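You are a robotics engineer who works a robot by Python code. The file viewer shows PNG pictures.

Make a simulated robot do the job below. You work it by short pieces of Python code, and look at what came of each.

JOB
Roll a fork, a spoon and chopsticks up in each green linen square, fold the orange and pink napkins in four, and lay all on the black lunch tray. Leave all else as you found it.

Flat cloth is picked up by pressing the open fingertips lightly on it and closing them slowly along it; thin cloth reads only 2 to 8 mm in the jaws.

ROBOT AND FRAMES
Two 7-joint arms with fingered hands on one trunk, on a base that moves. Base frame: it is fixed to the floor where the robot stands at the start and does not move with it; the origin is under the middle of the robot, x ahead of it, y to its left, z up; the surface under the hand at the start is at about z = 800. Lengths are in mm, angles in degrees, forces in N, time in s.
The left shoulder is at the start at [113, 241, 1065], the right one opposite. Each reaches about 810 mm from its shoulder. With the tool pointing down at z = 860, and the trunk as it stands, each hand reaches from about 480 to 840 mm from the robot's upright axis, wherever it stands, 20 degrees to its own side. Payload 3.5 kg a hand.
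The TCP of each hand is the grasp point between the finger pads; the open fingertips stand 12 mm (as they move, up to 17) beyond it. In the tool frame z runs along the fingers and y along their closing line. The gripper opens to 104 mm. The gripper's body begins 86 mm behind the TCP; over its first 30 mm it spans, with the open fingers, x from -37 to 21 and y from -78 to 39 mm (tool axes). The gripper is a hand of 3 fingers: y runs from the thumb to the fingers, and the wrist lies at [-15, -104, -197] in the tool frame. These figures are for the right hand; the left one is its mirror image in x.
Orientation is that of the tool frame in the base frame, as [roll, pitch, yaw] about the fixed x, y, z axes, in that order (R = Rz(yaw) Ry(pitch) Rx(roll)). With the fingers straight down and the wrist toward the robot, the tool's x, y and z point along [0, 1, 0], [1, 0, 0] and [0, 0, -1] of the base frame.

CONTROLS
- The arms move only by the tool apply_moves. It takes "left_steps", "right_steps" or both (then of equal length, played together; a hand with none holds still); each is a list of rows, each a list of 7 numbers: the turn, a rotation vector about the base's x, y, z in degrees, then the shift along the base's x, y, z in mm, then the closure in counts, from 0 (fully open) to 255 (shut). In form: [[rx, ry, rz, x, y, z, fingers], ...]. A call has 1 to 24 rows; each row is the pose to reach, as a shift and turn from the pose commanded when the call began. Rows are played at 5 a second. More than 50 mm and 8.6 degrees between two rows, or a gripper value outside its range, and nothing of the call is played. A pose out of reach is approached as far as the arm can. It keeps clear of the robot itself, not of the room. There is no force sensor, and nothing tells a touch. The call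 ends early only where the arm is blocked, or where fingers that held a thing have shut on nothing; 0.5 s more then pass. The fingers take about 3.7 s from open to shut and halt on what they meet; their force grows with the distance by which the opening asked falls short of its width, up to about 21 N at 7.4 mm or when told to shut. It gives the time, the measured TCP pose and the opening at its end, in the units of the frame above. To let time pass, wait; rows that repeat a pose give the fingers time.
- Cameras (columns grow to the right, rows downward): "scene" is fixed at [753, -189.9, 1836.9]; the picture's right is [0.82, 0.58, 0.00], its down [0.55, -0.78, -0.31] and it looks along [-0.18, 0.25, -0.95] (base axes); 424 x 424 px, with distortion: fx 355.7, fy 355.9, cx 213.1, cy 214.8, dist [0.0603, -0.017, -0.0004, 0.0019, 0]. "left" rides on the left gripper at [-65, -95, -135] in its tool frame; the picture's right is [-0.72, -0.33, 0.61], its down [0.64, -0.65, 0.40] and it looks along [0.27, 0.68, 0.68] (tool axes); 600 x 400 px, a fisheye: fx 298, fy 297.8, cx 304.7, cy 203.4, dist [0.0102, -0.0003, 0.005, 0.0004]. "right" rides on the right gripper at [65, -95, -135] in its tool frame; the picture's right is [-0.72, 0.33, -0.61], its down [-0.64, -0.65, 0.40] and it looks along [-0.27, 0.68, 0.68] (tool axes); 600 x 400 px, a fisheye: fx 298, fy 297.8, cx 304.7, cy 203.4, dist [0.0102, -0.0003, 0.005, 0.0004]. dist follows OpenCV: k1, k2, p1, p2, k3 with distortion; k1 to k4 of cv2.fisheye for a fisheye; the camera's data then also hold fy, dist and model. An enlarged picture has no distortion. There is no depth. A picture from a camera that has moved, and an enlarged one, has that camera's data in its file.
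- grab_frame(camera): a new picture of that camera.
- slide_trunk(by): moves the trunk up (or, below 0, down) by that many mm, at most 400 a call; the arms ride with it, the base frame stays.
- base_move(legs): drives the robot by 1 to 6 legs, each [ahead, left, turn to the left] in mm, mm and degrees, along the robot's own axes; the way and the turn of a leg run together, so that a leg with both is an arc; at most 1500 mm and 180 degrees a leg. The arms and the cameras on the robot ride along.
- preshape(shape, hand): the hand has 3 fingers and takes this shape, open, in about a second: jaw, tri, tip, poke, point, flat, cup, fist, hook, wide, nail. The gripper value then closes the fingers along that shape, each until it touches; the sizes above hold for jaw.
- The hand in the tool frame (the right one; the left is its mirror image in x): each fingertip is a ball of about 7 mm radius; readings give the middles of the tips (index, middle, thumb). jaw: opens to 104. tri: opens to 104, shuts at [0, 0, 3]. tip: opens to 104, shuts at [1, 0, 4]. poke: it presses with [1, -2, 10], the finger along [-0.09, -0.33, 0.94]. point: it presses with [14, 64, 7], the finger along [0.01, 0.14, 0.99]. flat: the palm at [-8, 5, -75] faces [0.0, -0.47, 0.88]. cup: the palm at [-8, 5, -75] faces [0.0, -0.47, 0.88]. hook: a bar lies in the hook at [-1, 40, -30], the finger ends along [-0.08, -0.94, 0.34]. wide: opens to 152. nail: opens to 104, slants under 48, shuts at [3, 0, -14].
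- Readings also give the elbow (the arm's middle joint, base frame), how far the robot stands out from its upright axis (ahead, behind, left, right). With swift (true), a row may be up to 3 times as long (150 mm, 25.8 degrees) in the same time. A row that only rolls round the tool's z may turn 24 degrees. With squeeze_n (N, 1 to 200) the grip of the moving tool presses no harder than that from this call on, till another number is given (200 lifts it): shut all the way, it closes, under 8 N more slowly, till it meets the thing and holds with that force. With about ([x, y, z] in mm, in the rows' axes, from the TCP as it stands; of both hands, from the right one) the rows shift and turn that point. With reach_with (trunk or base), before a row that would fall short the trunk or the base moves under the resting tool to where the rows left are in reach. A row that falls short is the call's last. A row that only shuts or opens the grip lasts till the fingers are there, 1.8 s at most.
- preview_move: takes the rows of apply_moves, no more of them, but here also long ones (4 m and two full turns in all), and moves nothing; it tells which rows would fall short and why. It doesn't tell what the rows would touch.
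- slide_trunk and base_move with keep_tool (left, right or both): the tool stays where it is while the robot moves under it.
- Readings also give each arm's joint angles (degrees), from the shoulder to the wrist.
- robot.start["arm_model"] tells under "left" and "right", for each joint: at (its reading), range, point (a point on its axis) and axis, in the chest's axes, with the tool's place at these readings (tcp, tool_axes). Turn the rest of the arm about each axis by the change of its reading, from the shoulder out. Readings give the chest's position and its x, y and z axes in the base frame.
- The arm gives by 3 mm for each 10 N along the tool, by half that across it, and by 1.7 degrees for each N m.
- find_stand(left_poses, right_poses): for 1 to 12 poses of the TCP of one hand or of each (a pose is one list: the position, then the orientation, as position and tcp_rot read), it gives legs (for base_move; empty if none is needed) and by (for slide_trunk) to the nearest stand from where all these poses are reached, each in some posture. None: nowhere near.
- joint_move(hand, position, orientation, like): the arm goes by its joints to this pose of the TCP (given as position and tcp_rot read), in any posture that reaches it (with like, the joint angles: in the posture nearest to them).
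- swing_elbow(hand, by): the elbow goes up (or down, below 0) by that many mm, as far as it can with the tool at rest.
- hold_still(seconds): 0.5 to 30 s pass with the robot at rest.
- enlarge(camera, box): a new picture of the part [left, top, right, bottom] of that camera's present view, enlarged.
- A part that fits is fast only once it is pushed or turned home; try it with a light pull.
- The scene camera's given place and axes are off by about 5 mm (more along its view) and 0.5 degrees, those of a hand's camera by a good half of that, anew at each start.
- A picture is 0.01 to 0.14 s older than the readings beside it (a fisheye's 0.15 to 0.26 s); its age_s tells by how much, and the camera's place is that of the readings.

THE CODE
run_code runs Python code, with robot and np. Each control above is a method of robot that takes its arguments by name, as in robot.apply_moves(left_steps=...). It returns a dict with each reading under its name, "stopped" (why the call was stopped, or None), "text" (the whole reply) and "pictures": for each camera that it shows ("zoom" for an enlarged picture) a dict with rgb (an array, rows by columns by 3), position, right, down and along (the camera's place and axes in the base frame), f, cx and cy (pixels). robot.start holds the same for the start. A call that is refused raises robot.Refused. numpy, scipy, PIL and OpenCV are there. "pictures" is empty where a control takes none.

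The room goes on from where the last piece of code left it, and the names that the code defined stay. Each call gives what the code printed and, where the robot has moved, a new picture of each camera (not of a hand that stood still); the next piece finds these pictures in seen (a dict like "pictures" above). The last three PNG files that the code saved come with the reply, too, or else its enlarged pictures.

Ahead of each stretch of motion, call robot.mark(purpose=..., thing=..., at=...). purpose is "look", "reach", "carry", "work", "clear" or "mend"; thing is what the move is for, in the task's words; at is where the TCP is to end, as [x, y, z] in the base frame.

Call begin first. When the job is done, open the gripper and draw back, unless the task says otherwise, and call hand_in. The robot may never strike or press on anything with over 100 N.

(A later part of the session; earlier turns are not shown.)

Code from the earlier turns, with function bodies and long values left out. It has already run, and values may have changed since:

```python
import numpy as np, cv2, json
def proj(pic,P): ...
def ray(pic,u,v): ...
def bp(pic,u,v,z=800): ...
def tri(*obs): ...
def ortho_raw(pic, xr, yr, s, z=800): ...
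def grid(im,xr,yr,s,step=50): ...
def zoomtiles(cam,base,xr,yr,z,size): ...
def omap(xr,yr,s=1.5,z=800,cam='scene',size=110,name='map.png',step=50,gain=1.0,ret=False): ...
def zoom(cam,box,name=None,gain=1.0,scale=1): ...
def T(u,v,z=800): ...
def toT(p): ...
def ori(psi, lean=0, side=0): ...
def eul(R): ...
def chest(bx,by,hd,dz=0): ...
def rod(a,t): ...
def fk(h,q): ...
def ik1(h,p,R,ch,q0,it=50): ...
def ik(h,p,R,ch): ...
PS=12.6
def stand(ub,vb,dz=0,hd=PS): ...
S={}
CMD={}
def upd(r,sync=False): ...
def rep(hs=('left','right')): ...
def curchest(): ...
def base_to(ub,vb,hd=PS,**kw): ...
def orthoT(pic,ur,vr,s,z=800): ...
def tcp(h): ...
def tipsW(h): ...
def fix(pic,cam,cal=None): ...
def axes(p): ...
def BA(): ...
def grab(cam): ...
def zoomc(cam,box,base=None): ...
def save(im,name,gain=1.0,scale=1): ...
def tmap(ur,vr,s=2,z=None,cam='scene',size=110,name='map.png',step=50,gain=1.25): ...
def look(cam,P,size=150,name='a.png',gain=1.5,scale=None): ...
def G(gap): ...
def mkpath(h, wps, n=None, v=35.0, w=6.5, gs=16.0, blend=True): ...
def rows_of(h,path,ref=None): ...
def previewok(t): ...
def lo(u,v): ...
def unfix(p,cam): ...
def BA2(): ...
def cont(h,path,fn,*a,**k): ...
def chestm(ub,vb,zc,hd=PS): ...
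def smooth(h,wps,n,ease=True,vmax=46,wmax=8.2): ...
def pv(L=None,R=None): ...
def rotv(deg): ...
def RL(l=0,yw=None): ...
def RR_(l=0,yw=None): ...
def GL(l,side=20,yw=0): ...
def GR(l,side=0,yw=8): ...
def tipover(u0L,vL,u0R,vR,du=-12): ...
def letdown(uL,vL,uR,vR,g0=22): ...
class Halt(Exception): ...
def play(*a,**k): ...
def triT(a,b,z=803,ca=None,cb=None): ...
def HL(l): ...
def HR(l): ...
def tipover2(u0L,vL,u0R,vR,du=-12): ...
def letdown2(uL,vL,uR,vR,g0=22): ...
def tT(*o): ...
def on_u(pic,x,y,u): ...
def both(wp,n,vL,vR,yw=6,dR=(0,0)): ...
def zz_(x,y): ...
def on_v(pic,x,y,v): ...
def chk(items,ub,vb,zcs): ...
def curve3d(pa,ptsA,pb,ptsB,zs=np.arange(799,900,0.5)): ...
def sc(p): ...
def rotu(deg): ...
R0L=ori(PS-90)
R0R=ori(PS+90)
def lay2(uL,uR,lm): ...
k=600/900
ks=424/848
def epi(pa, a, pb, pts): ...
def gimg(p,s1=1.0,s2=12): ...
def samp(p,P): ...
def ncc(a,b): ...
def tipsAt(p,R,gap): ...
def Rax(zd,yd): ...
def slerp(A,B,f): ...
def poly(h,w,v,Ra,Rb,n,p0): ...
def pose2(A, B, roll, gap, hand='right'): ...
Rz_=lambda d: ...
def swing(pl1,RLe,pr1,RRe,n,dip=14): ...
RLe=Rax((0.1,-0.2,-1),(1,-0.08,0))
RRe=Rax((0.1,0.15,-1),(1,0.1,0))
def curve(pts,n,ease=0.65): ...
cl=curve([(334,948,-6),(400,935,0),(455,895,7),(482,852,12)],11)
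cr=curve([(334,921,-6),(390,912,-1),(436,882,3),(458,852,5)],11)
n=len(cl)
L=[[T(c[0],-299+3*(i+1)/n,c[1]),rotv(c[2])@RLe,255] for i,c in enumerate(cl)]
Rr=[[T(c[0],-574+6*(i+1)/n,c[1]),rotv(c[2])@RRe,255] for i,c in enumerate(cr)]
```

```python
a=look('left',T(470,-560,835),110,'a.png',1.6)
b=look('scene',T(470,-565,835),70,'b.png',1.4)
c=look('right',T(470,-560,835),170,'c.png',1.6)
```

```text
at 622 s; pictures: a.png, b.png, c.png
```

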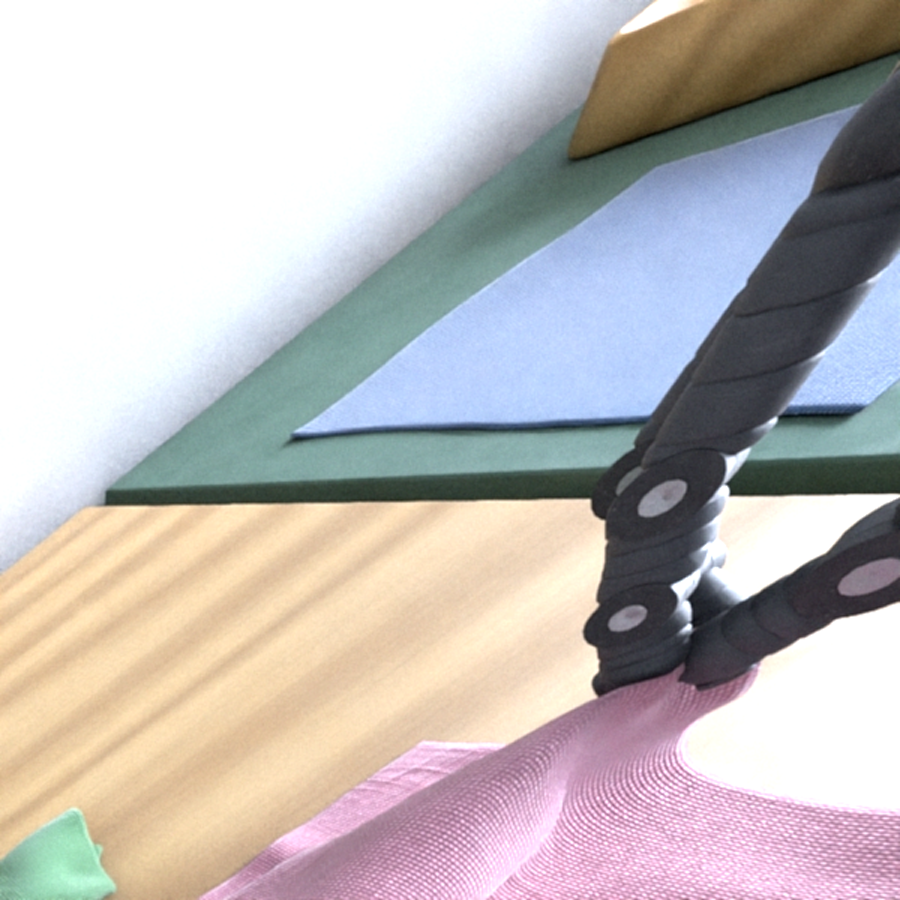

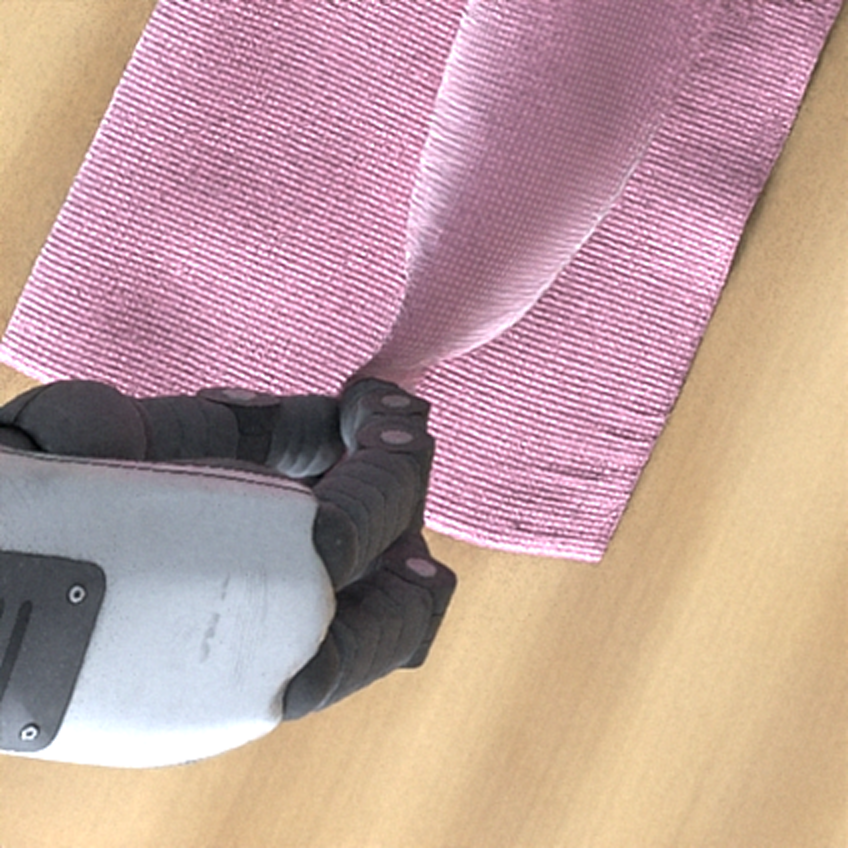

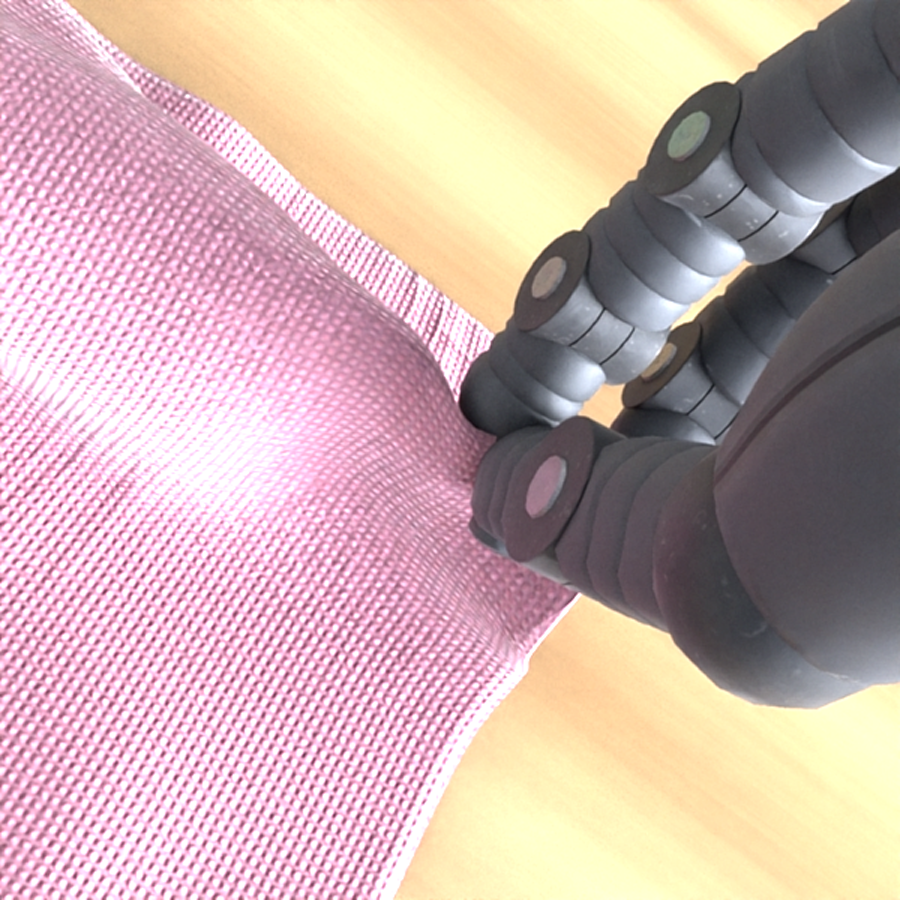

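```python
Rr=smooth('right',[(T(466,-568,860),rotv(-32)@RRe,255)],7)
L=smooth('left',[(T(485,-296,846),rotv(12)@RLe,255)],len(Rr))
pv(L,Rr)
robot.mark(purpose='work',thing='pink napkin',at=[float(x) for x in Rr[-1][0]])
try: play(L,Rr)
except Halt as e: print('halt')
rep()
a=look('left',T(470,-540,835),130,'a.png',1.3)
b=look('scene',T(470,-545,835),80,'b.png',1.4)
c=look('right',T(470,-550,835),200,'c.png',1.3)
```

```text
every row is in reach
left T [ 484.8 -296.1  847.1] err [-0.2 -0.1  1.1] rot err 0.3 gap 4.7 g 255 tips [[-4.3, 7.7, 2.4], [11.3, 5.6, 1.2], [0.8, -5.4, 1.3]] q [41, 31, -56, 83, 34, -54, 46] elb [ 176.  -77. 1090.]
right T [ 464.5 -568.1  860. ] err [-1.5 -0.1  0. ] rot err 0.3 gap 2.2 g 255 tips [[8.2, 6.5, 3.4], [-10.0, 5.3, 1.8], [1.1, -2.6, 0.3]] q [3, 14, -30, 92, -51, -21, 70] elb [  24. -752. 1001.]
t 624.3 stopped None
left T [ 484.8 -296.1  847.1] err [-0.2 -0.1  1.1] rot err 0.3 gap 4.7 g 255 tips [[-4.3, 7.7, 2.4], [11.3, 5.6, 1.2], [0.8, -5.4, 1.3]] q [41, 31, -56, 83, 34, -54, 46] elb [ 176.  -77. 1090.]
right T [ 464.5 -568.1  860. ] err [-1.5 -0.1  0. ] rot err 0.3 gap 2.2 g 255 tips [[8.2, 6.5, 3.4], [-10.0, 5.3, 1.8], [1.1, -2.6, 0.3]] q [3, 14, -30, 92, -51, -21, 70] elb [  24. -752. 1001.]
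t 624.3 stopped None
at 624 s; pictures: scene, right, left, a.png, b.png, c.png
```

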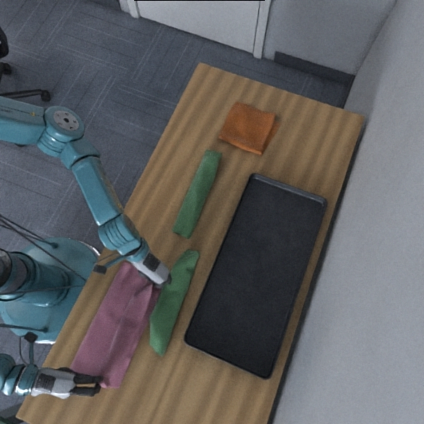

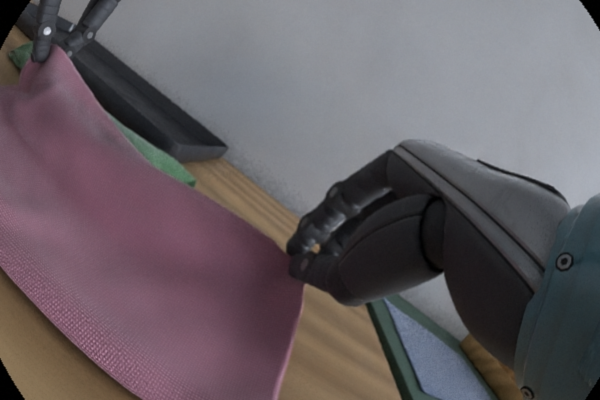

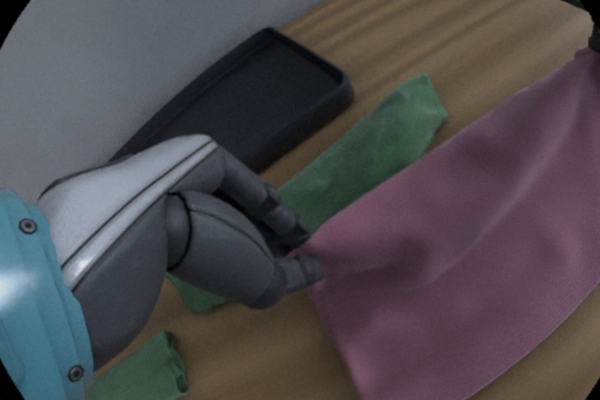

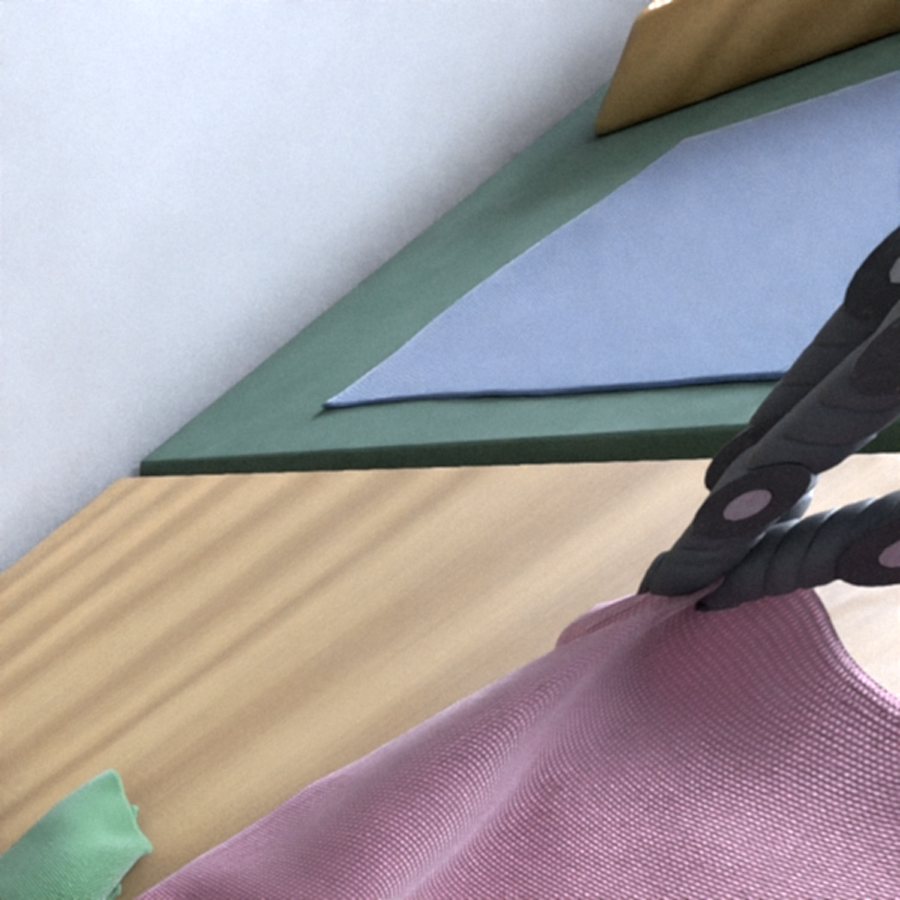

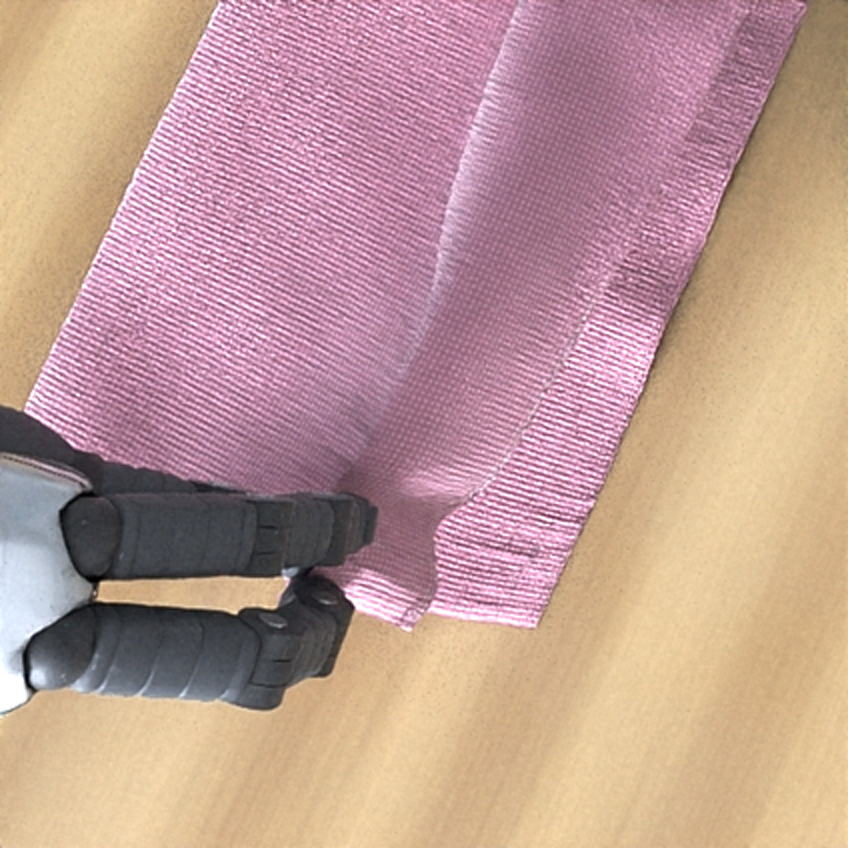

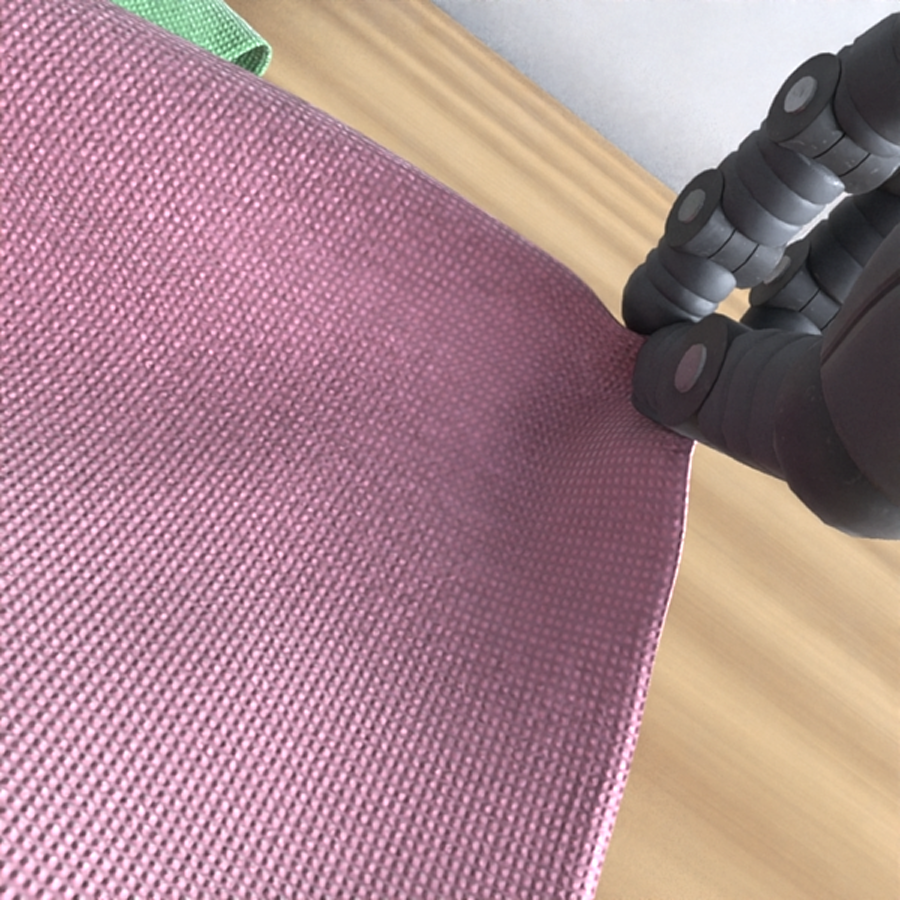

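```python
Rr=smooth('right',[(T(473,-568,847),rotv(-32)@RRe,255),(T(474,-568,831),rotv(-28)@RRe,255)],6)
L=smooth('left',[(T(489,-296,829),rotv(10)@RLe,255)],len(Rr))
robot.mark(purpose='work',thing='pink napkin',at=[float(x) for x in Rr[-1][0]])
try: play(L,Rr)
except Halt as e: print('halt')
rep()
tmap((330,600),(-650,-220),2.2,name='map.png',size=110)
c=look('right',T(470,-500,815),330,'c.png',1.3)
a=look('left',T(480,-320,815),260,'a.png',1.3)
```

```text
left T [ 488.3 -295.8  829.8] err [-0.7  0.2  0.8] rot err 0.5 gap 4.7 g 255 tips [[-4.3, 7.7, 2.4], [11.3, 5.6, 1.2], [0.8, -5.4, 1.3]] q [39, 30, -56, 80, 31, -50, 46] elb [ 174.  -84. 1084.]
right T [ 473.  -567.6  832.1] err [-1.   0.4  1.1] rot err 0.3 gap 2.2 g 255 tips [[8.2, 6.5, 3.4], [-10.0, 5.3, 1.8], [0.1, -1.8, 1.2]] q [8, 15, -33, 86, -47, -22, 71] elb [  45. -754. 1005.]
t 626.0 stopped None
left T [ 488.3 -295.8  829.8] err [-0.7  0.2  0.8] rot err 0.5 gap 4.7 g 255 tips [[-4.3, 7.7, 2.4], [11.3, 5.6, 1.2], [0.8, -5.4, 1.3]] q [39, 30, -56, 80, 31, -50, 46] elb [ 174.  -84. 1084.]
right T [ 473.  -567.6  832.1] err [-1.   0.4  1.1] rot err 0.3 gap 2.2 g 255 tips [[8.2, 6.5, 3.4], [-10.0, 5.3, 1.8], [0.1, -1.8, 1.2]] q [8, 15, -33, 86, -47, -22, 71] elb [  45. -754. 1005.]
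t 626.0 stopped None
at 626 s; pictures: scene, right, left, map.png, c.png, a.png
```

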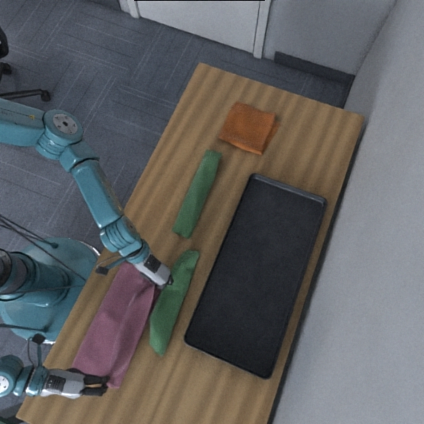

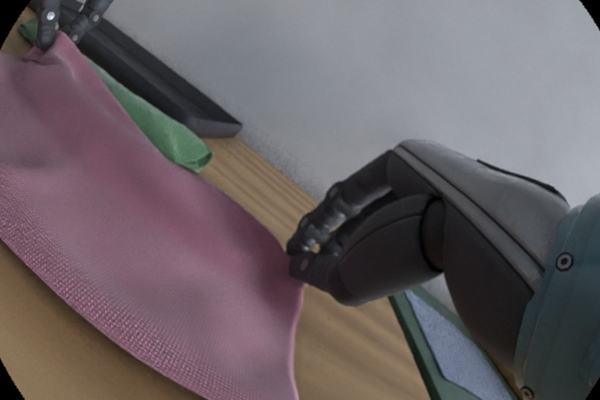

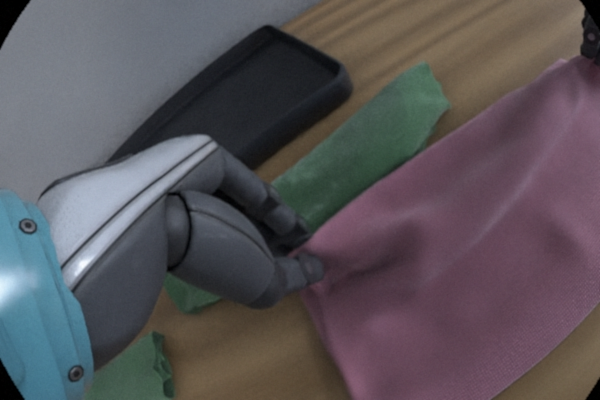

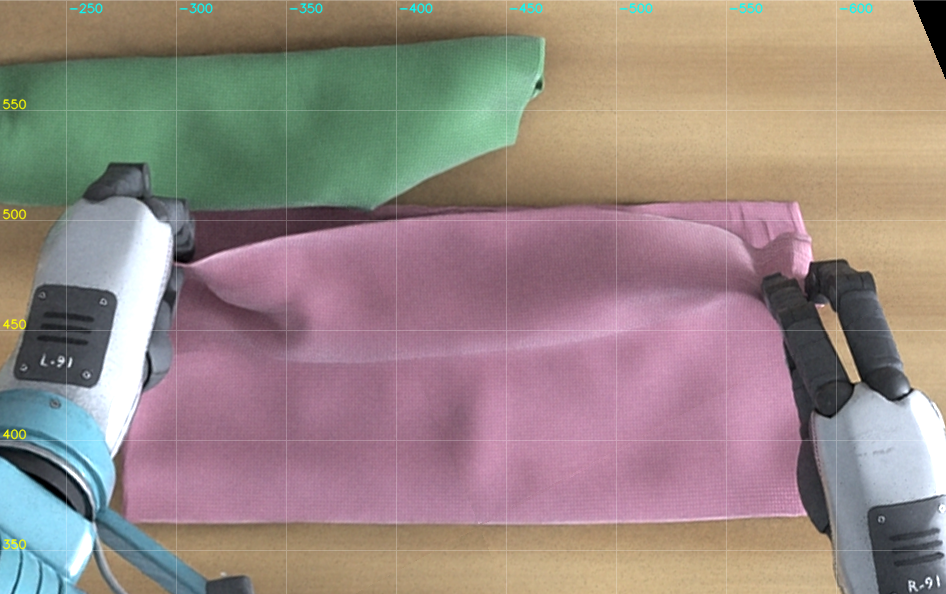

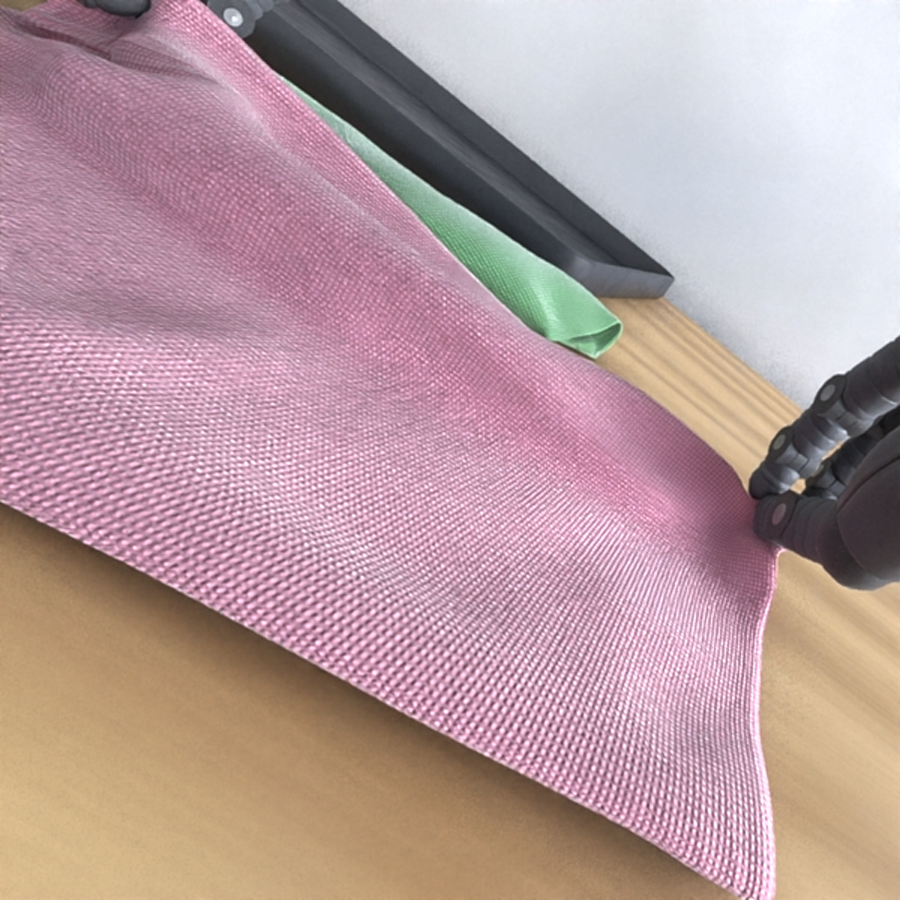

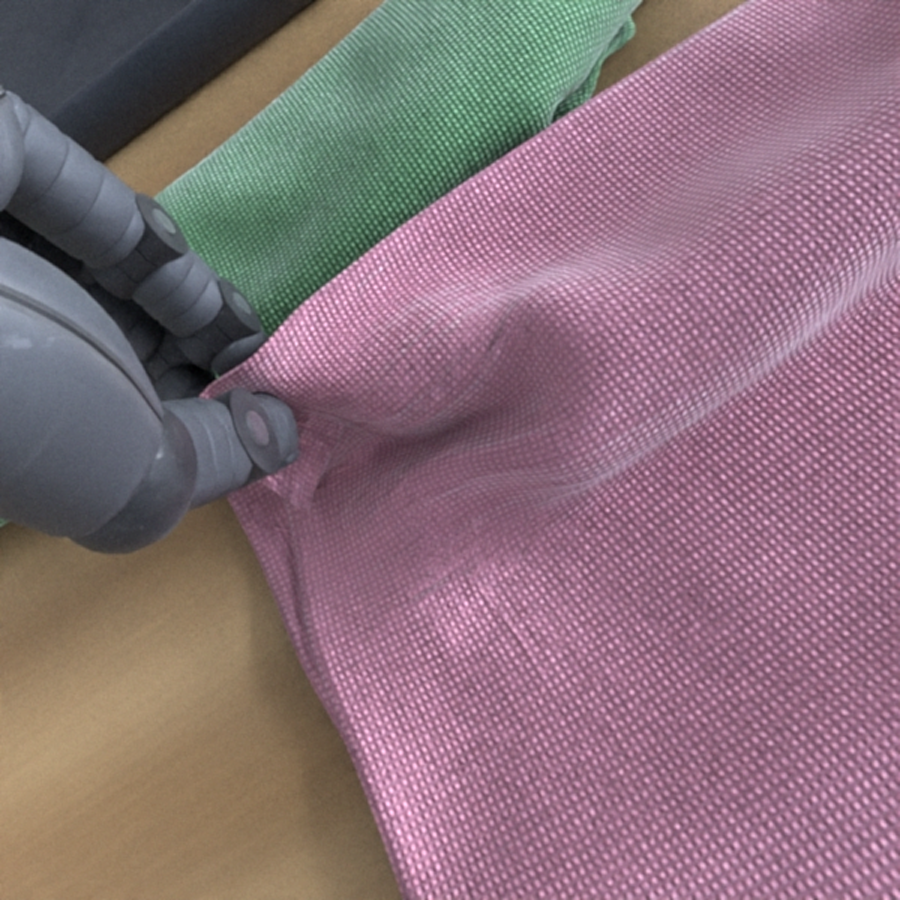

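```python
L=mkpath('left',[(T(491,-296,831),None,G(14),3),(T(492,-294,842),None,G(28),3),(T(485,-300,885),rotv(4)@RLe,G(40),3)])
Rr=mkpath('right',[(T(475,-568,832),None,G(14),3),(T(474,-570,843),None,G(28),3),(T(455,-575,885),rotv(-14)@RRe,G(40),3)])
robot.mark(purpose='clear',thing='pink napkin',at=[float(x) for x in Rr[-1][0]])
try: play(L,Rr)
except Halt as e: print('halt')
rep()
tmap((330,600),(-650,-220),2.2,name='map.png',size=110)
save(grab('left')['rgb'],'l.png',1.4,1.5); save(grab('right')['rgb'],'r.png',1.4,1.5)
```

```text
left T [ 484.3 -300.1  885.8] err [-0.7 -0.1  0.8] rot err 0.3 gap 41.0 g 157 tips [[-6.3, 27.9, 3.9], [10.6, 27.1, 4.2], [0.3, -28.1, 2.9]] q [38, 34, -53, 94, 25, -55, 51] elb [ 161.  -62. 1089.]
right T [ 454.  -574.8  885.5] err [-1.   0.2  0.5] rot err 0.3 gap 38.9 g 157 tips [[5.6, 26.9, 3.8], [-10.7, 27.5, 4.1], [-0.7, -26.9, 3.3]] q [17, 28, -43, 105, -9, -49, 55] elb [  86. -816. 1035.]
t 628.9 stopped None
left T [ 484.3 -300.1  885.8] err [-0.7 -0.1  0.8] rot err 0.3 gap 41.0 g 157 tips [[-6.3, 27.9, 3.9], [10.6, 27.1, 4.2], [0.3, -28.1, 2.9]] q [38, 34, -53, 94, 25, -55, 51] elb [ 161.  -62. 1089.]
right T [ 454.  -574.8  885.5] err [-1.   0.2  0.5] rot err 0.3 gap 38.9 g 157 tips [[5.6, 26.9, 3.8], [-10.7, 27.5, 4.1], [-0.7, -26.9, 3.3]] q [17, 28, -43, 105, -9, -49, 55] elb [  86. -816. 1035.]
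t 628.9 stopped None
at 629 s; pictures: scene, right, left, map.png, l.png, r.png
```

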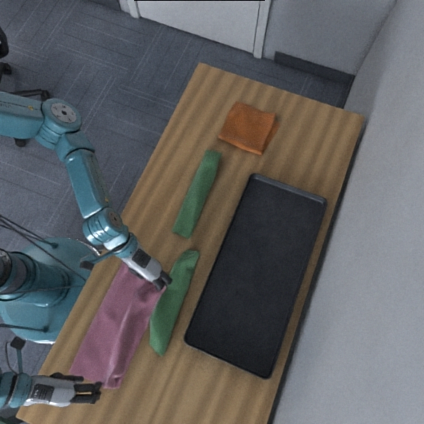

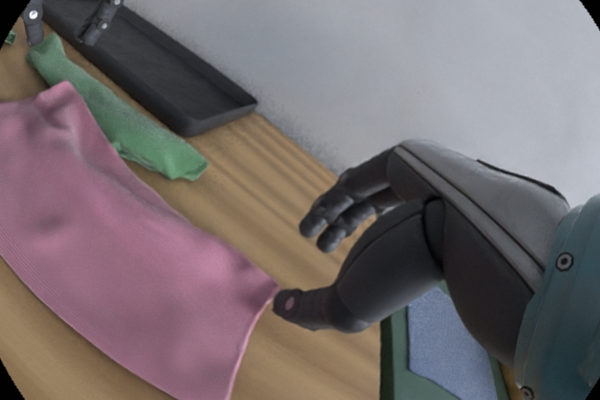

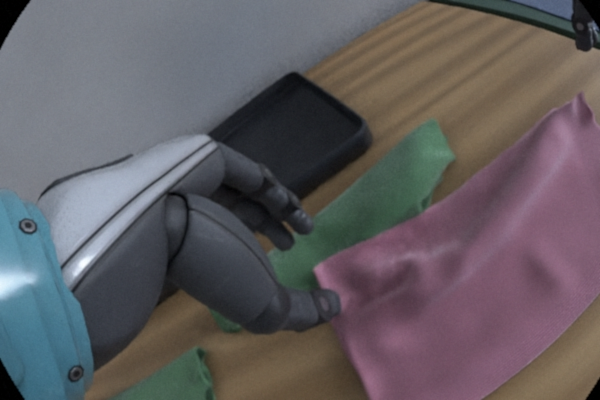

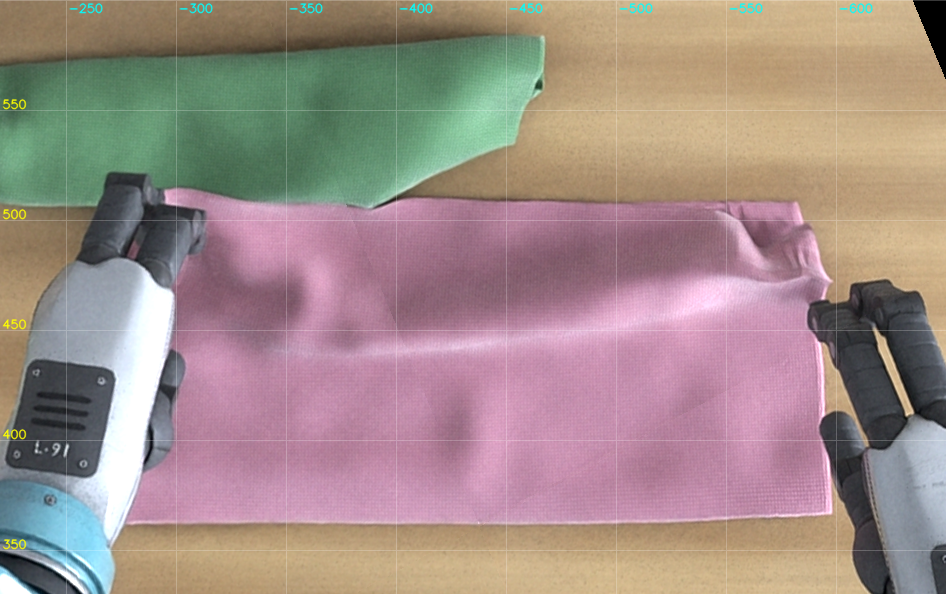

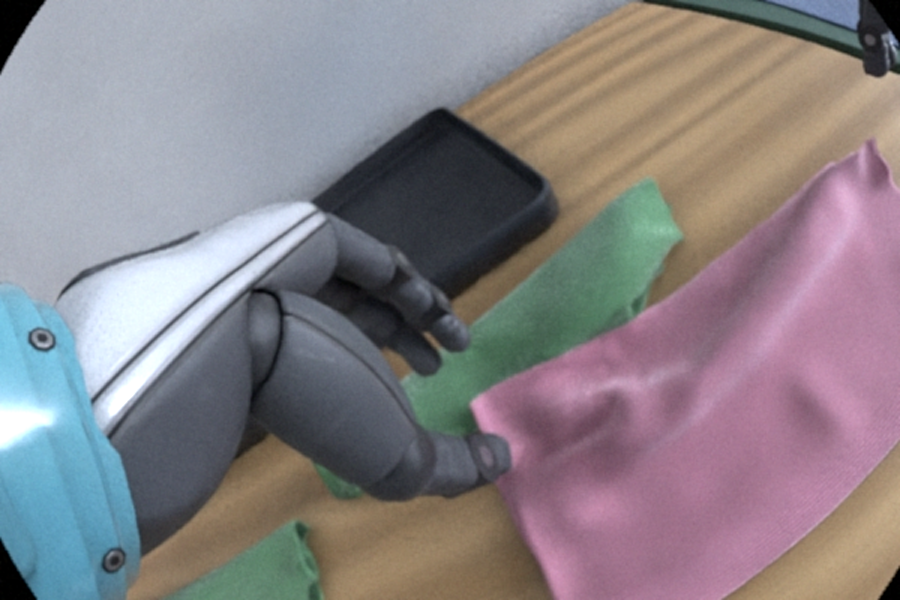

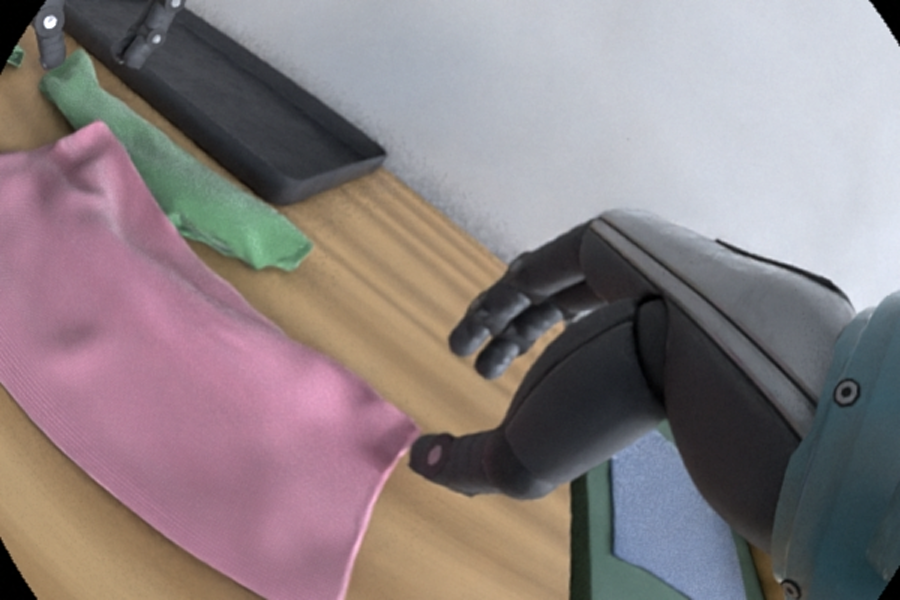

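```python
tmap((345,530),(-640,-480),4.5,z=803,cam='right',size=200,name='a.png',step=20,gain=1.2)
tmap((345,530),(-640,-480),4.5,z=803,cam='scene',size=70,name='b.png',step=20,gain=1.2)
tmap((345,530),(-400,-240),4.5,z=803,cam='left',size=200,name='c.png',step=20,gain=1.2)
R0L_=ori(PS-90,-1); R0R_=ori(PS+90,-1)
print(np.abs(R0L-R0L_).max(),np.abs(R0R-R0R_).max())
for ub in (-40,0):
  print('ub',ub)
  chk([('left',T(484,-570,809),R0L_),('right',T(380,-577,809),R0R_),('left',T(484,-440,930),R0L_),('right',T(380,-440,930),R0R_),('left',T(484,-315,825),R0L_),('right',T(380,-315,825),R0R_)],ub,-454,[1300,1250,1200,1150])
print(S['robot x, y, heading'],S.get('chest'))
print([k for k in S])
```

```text
0.017452406437283515 0.01745240643728351
ub -40
1300 l:e51/m9j2 r:e0/m55j2 l:e0/m34j2 r:e0/m45j2 l:e0/m31j4 r:e0/m16j2
1250 l:e13/m4j2 r:e0/m54j4 l:e0/m40j2 r:e0/m46j4 l:e0/m48j6 r:e0/m22j2
1200 l:e0/m16j2 r:e0/m42j4 l:e0/m44j2 r:e0/m39j4 l:e0/m47j6 r:e0/m26j2
1150 l:e0/m22j2 r:e0/m33j4 l:e0/m44j6 r:e0/m33j4 l:e0/m45j6 r:e0/m28j2
ub 0
1300 l:e18/m6j2 r:e0/m57j4 l:e0/m41j2 r:e0/m45j4 l:e0/m47j2 r:e0/m21j2
1250 l:e0/m16j2 r:e0/m44j4 l:e0/m45j2 r:e0/m36j4 l:e0/m52j6 r:e0/m25j2
1200 l:e0/m23j2 r:e0/m33j4 l:e0/m48j6 r:e0/m29j4 l:e0/m50j6 r:e0/m28j2
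1150 l:e0/m27j2 r:e0/m24j4 l:e0/m46j6 r:e0/m24j4 l:e0/m48j4 r:e0/m29j2
[59.6, -451.9, 12.9] None
['stopped', 't', 'left_position', 'left_tcp_rot', 'left_finger_gap', 'left_shape', 'left_fingertips', 'left_joint angles', 'left_elbow', 'right_position', 'right_tcp_rot', 'right_finger_gap', 'right_shape', 'right_fingertips', 'right_joint angles', 'right_elbow', 'trunk travel left (down, up)', 'robot x, y, heading', 'stands out', 'chest position', 'chest axes', 'arm_model', "left joints allow a turn about the tool's z of", "right joints allow a turn about the tool's z of", 'stopped in row 3 (left hand)', 'stopped in row 6 (right hand)', 'stopped in row 10 (left hand)', 'stopped in row 5 (left hand)', 'stopped in row 4 (right hand)', 'stopped in row 20 (right hand)']
at 629 s; pictures: a.png, b.png, c.png
```

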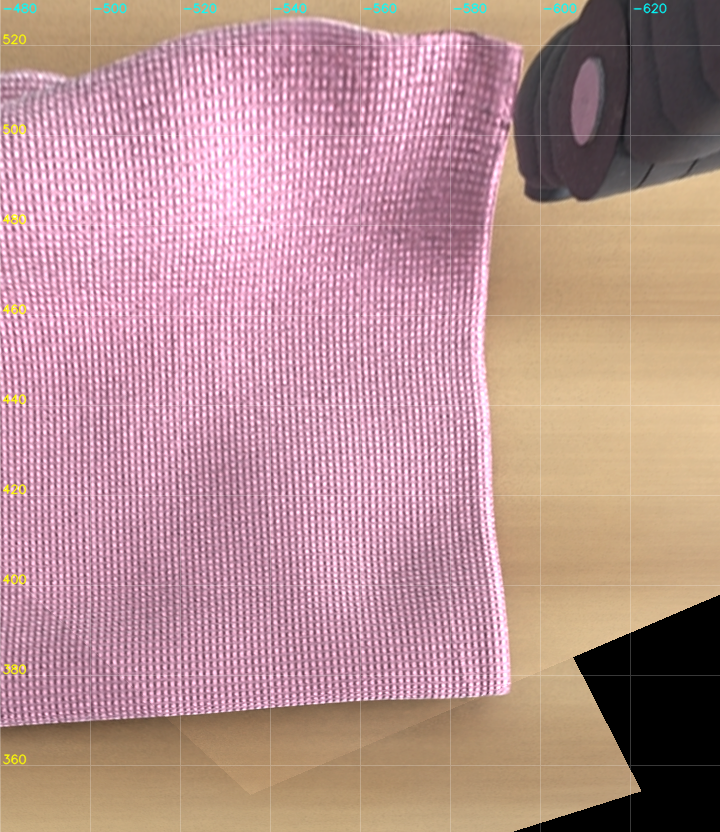

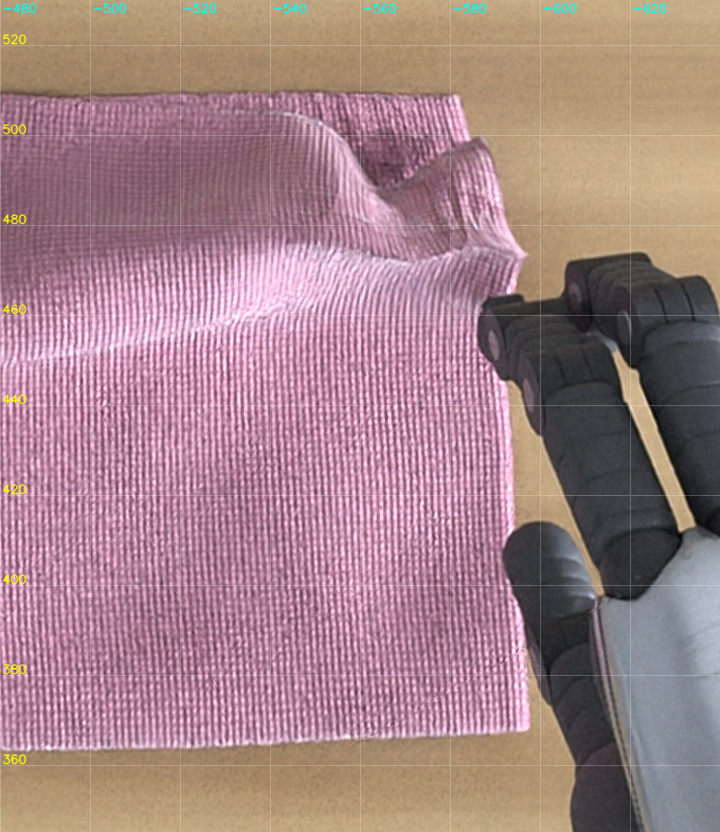

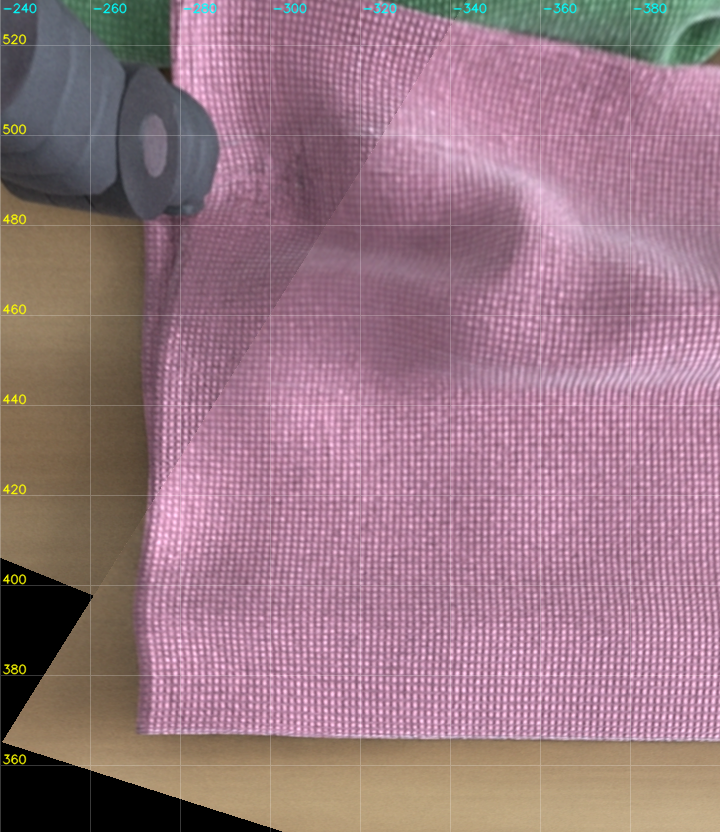

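```python
a=look('left',T(480,-575,820),90,'a.png',1.3)
b=look('scene',T(480,-575,815),50,'b.png',1.3)
c=look('right',T(485,-575,820),130,'c.png',1.3)
print(k,ks)
```

```text
0.6666666666666666 0.5
at 629 s; pictures: a.png, b.png, c.png
```

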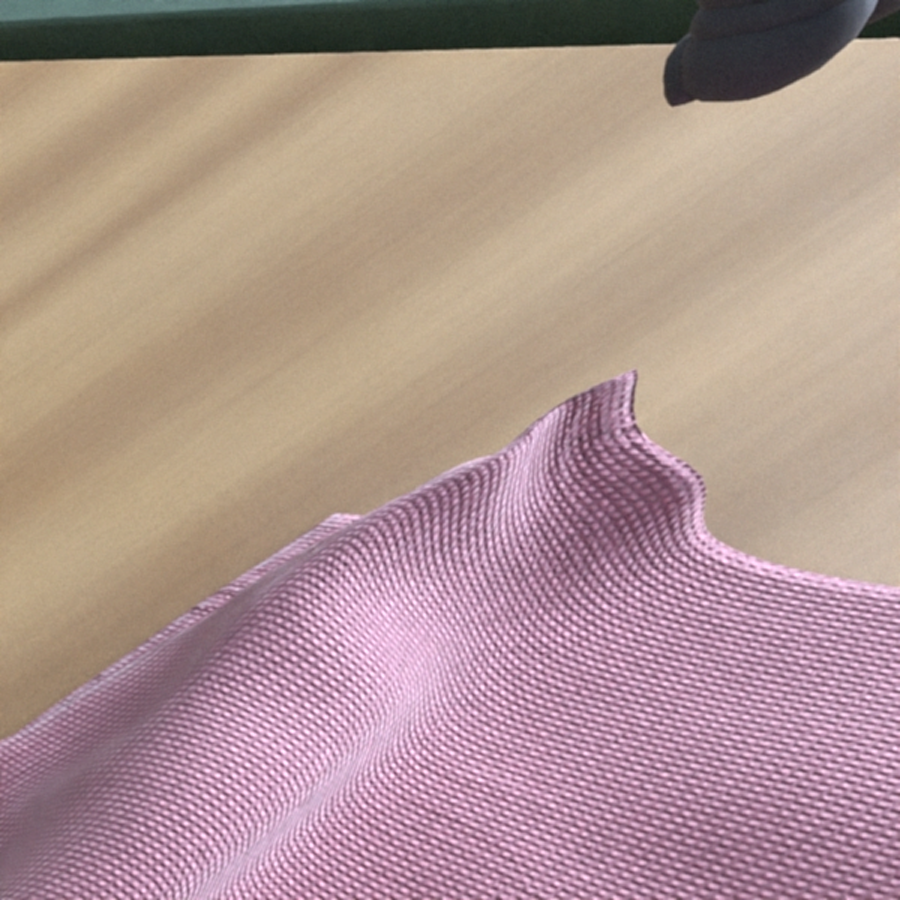

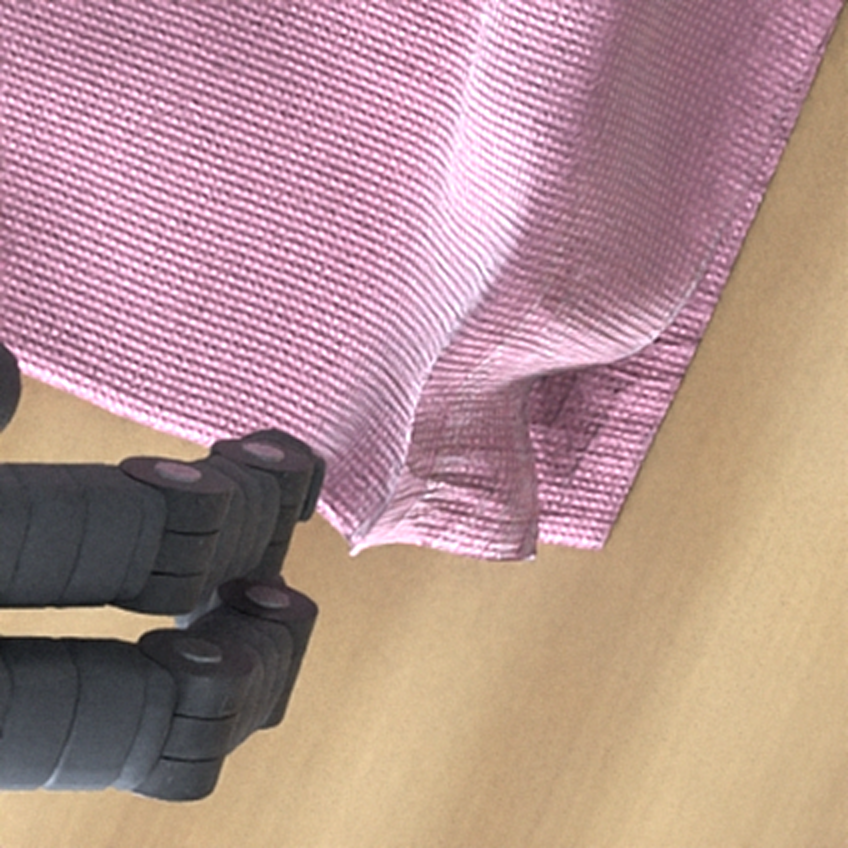

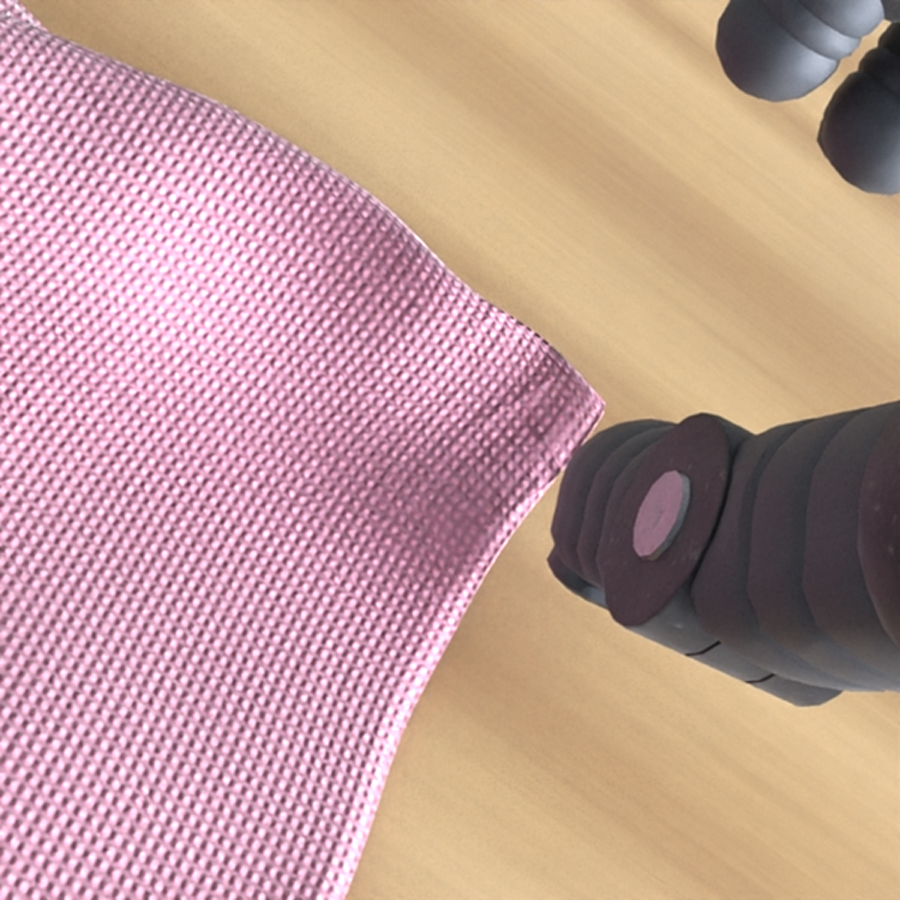

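```python
print('peak',tT((a,635*k,372*k),(b,355*ks,553*ks),(c,605*k,403*k)))
print('peak ac',tT((a,635*k,372*k),(c,605*k,403*k)))
print('bottom corner',tT((a,335*k,514*k),(b,603*ks,548*ks)))
print('top corner?',tT((a,485*k,457*k),(b,533*ks,558*ks)))
print(np.round(toT(bp(b,603*ks,548*ks,802)),1),np.round(toT(bp(a,335*k,514*k,802)),1))
print(S['chest position'],S['stands out'],S['trunk travel left (down, up)'])
```

```text
peak (array([ 481.5, -586.6,  835.1]), [1.3, 2.4, 1.5])
peak ac (array([ 481.7, -585.1,  835.2]), [0.5, 0.5])
bottom corner (array([ 510.2, -580. ,  801.2]), [1.6, 1.6])
top corner? (array([ 498.8, -586.4,  811.2]), [3.0, 3.0])
[ 509.1 -581.   802. ] [ 510.6 -577.7  802. ]
[80.5, -445.3, 1299.4] [590.0, 240.0, 470.0, 440.0] [-393.0, 361.0]
at 629 s; pictures: none, as the robot has not moved
```

```python
robot.mark(purpose='reach',thing='pink napkin',at=[float(x) for x in T(480,-291.5,840)])
r=upd(robot.slide_trunk(by=-95,keep_tool='both'),True); print(r['stopped'],S['chest position'])
CMD['left'][2]=G(40); CMD['right'][2]=G(40)
L=smooth('left',[(T(484,-285,893),ori(PS-45,0),G(40)),(T(480,-291.5,845),R0L_,G(40))],16)
Rr=smooth('right',[(T(415,-470,900),ori(PS+35,-6),G(40)),(T(385,-340,885),ori(PS+75,-2),G(40)),(T(383,-291.5,845),R0R_,G(40))],len(L))
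n=max(len(L),len(Rr)); L+=[L[-1]]*(n-len(L)); Rr+=[Rr[-1]]*(n-len(Rr))
for l,r_ in zip(L,Rr):
    yl=np.degrees(np.arctan2(l[1][1,1],l[1][0,1]))-PS; yr=np.degrees(np.arctan2(r_[1][1,1],r_[1][0,1]))-PS
    print(np.round(toT(l[0])),round(yl),np.round(toT(r_[0])),round(yr),'camL',np.round(toT(l[0]+l[1]@[-65,-95,-135])),'camR',np.round(toT(r_[0]+r_[1]@[65,-95,-135])))
pv(L,Rr)
```

```text
None [102.0, -440.5, 1206.8]
[ 485. -298.  888.] -6 [ 450. -566.  889.] 8 camL [ 380. -328. 1028.] camR [ 308. -534.  991.]
[ 485. -296.  889.] -10 [ 445. -553.  891.] 12 camL [ 378. -321. 1029.] camR [ 304. -528.  996.]
[ 485. -294.  891.] -14 [ 438. -538.  894.] 16 camL [ 375. -313. 1029.] camR [ 299. -520. 1002.]
[ 485. -291.  892.] -20 [ 432. -520.  897.] 21 camL [ 373. -304. 1029.] camR [ 295. -510. 1009.]
[ 484. -289.  892.] -26 [ 424. -500.  899.] 27 camL [ 371. -294. 1029.] camR [ 291. -498. 1016.]
[ 484. -287.  893.] -32 [ 417. -478.  900.] 33 camL [ 370. -283. 1029.] camR [ 289. -484. 1022.]
[ 484. -285.  893.] -39 [ 410. -454.  900.] 40 camL [ 370. -273. 1028.] camR [ 286. -473. 1025.]
[ 484. -285.  893.] -46 [ 403. -429.  898.] 48 camL [ 371. -262. 1028.] camR [ 283. -462. 1025.]
[ 484. -285.  891.] -53 [ 396. -403.  896.] 55 camL [ 374. -248. 1026.] camR [ 283. -451. 1024.]
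[ 483. -285.  886.] -60 [ 390. -378.  893.] 63 camL [ 379. -235. 1021.] camR [ 285. -439. 1022.]
[ 483. -286.  879.] -67 [ 387. -356.  889.] 70 camL [ 385. -223. 1014.] camR [ 290. -428. 1019.]
[ 482. -287.  872.] -73 [ 385. -337.  884.] 76 camL [ 392. -214. 1006.] camR [ 297. -418. 1016.]
[ 481. -288.  864.] -78 [ 384. -321.  875.] 80 camL [ 398. -206.  997.] camR [ 303. -408. 1008.]
[ 481. -289.  856.] -83 [ 383. -309.  864.] 84 camL [ 405. -201.  990.] camR [ 309. -400.  997.]
[ 480. -290.  850.] -87 [ 383. -299.  853.] 88 camL [ 410. -197.  983.] camR [ 314. -394.  986.]
[ 480. -292.  845.] -90 [ 383. -292.  845.] 90 camL [ 415. -194.  978.] camR [ 318. -389.  978.]
every row is in reach
at 631 s; pictures: scene
```

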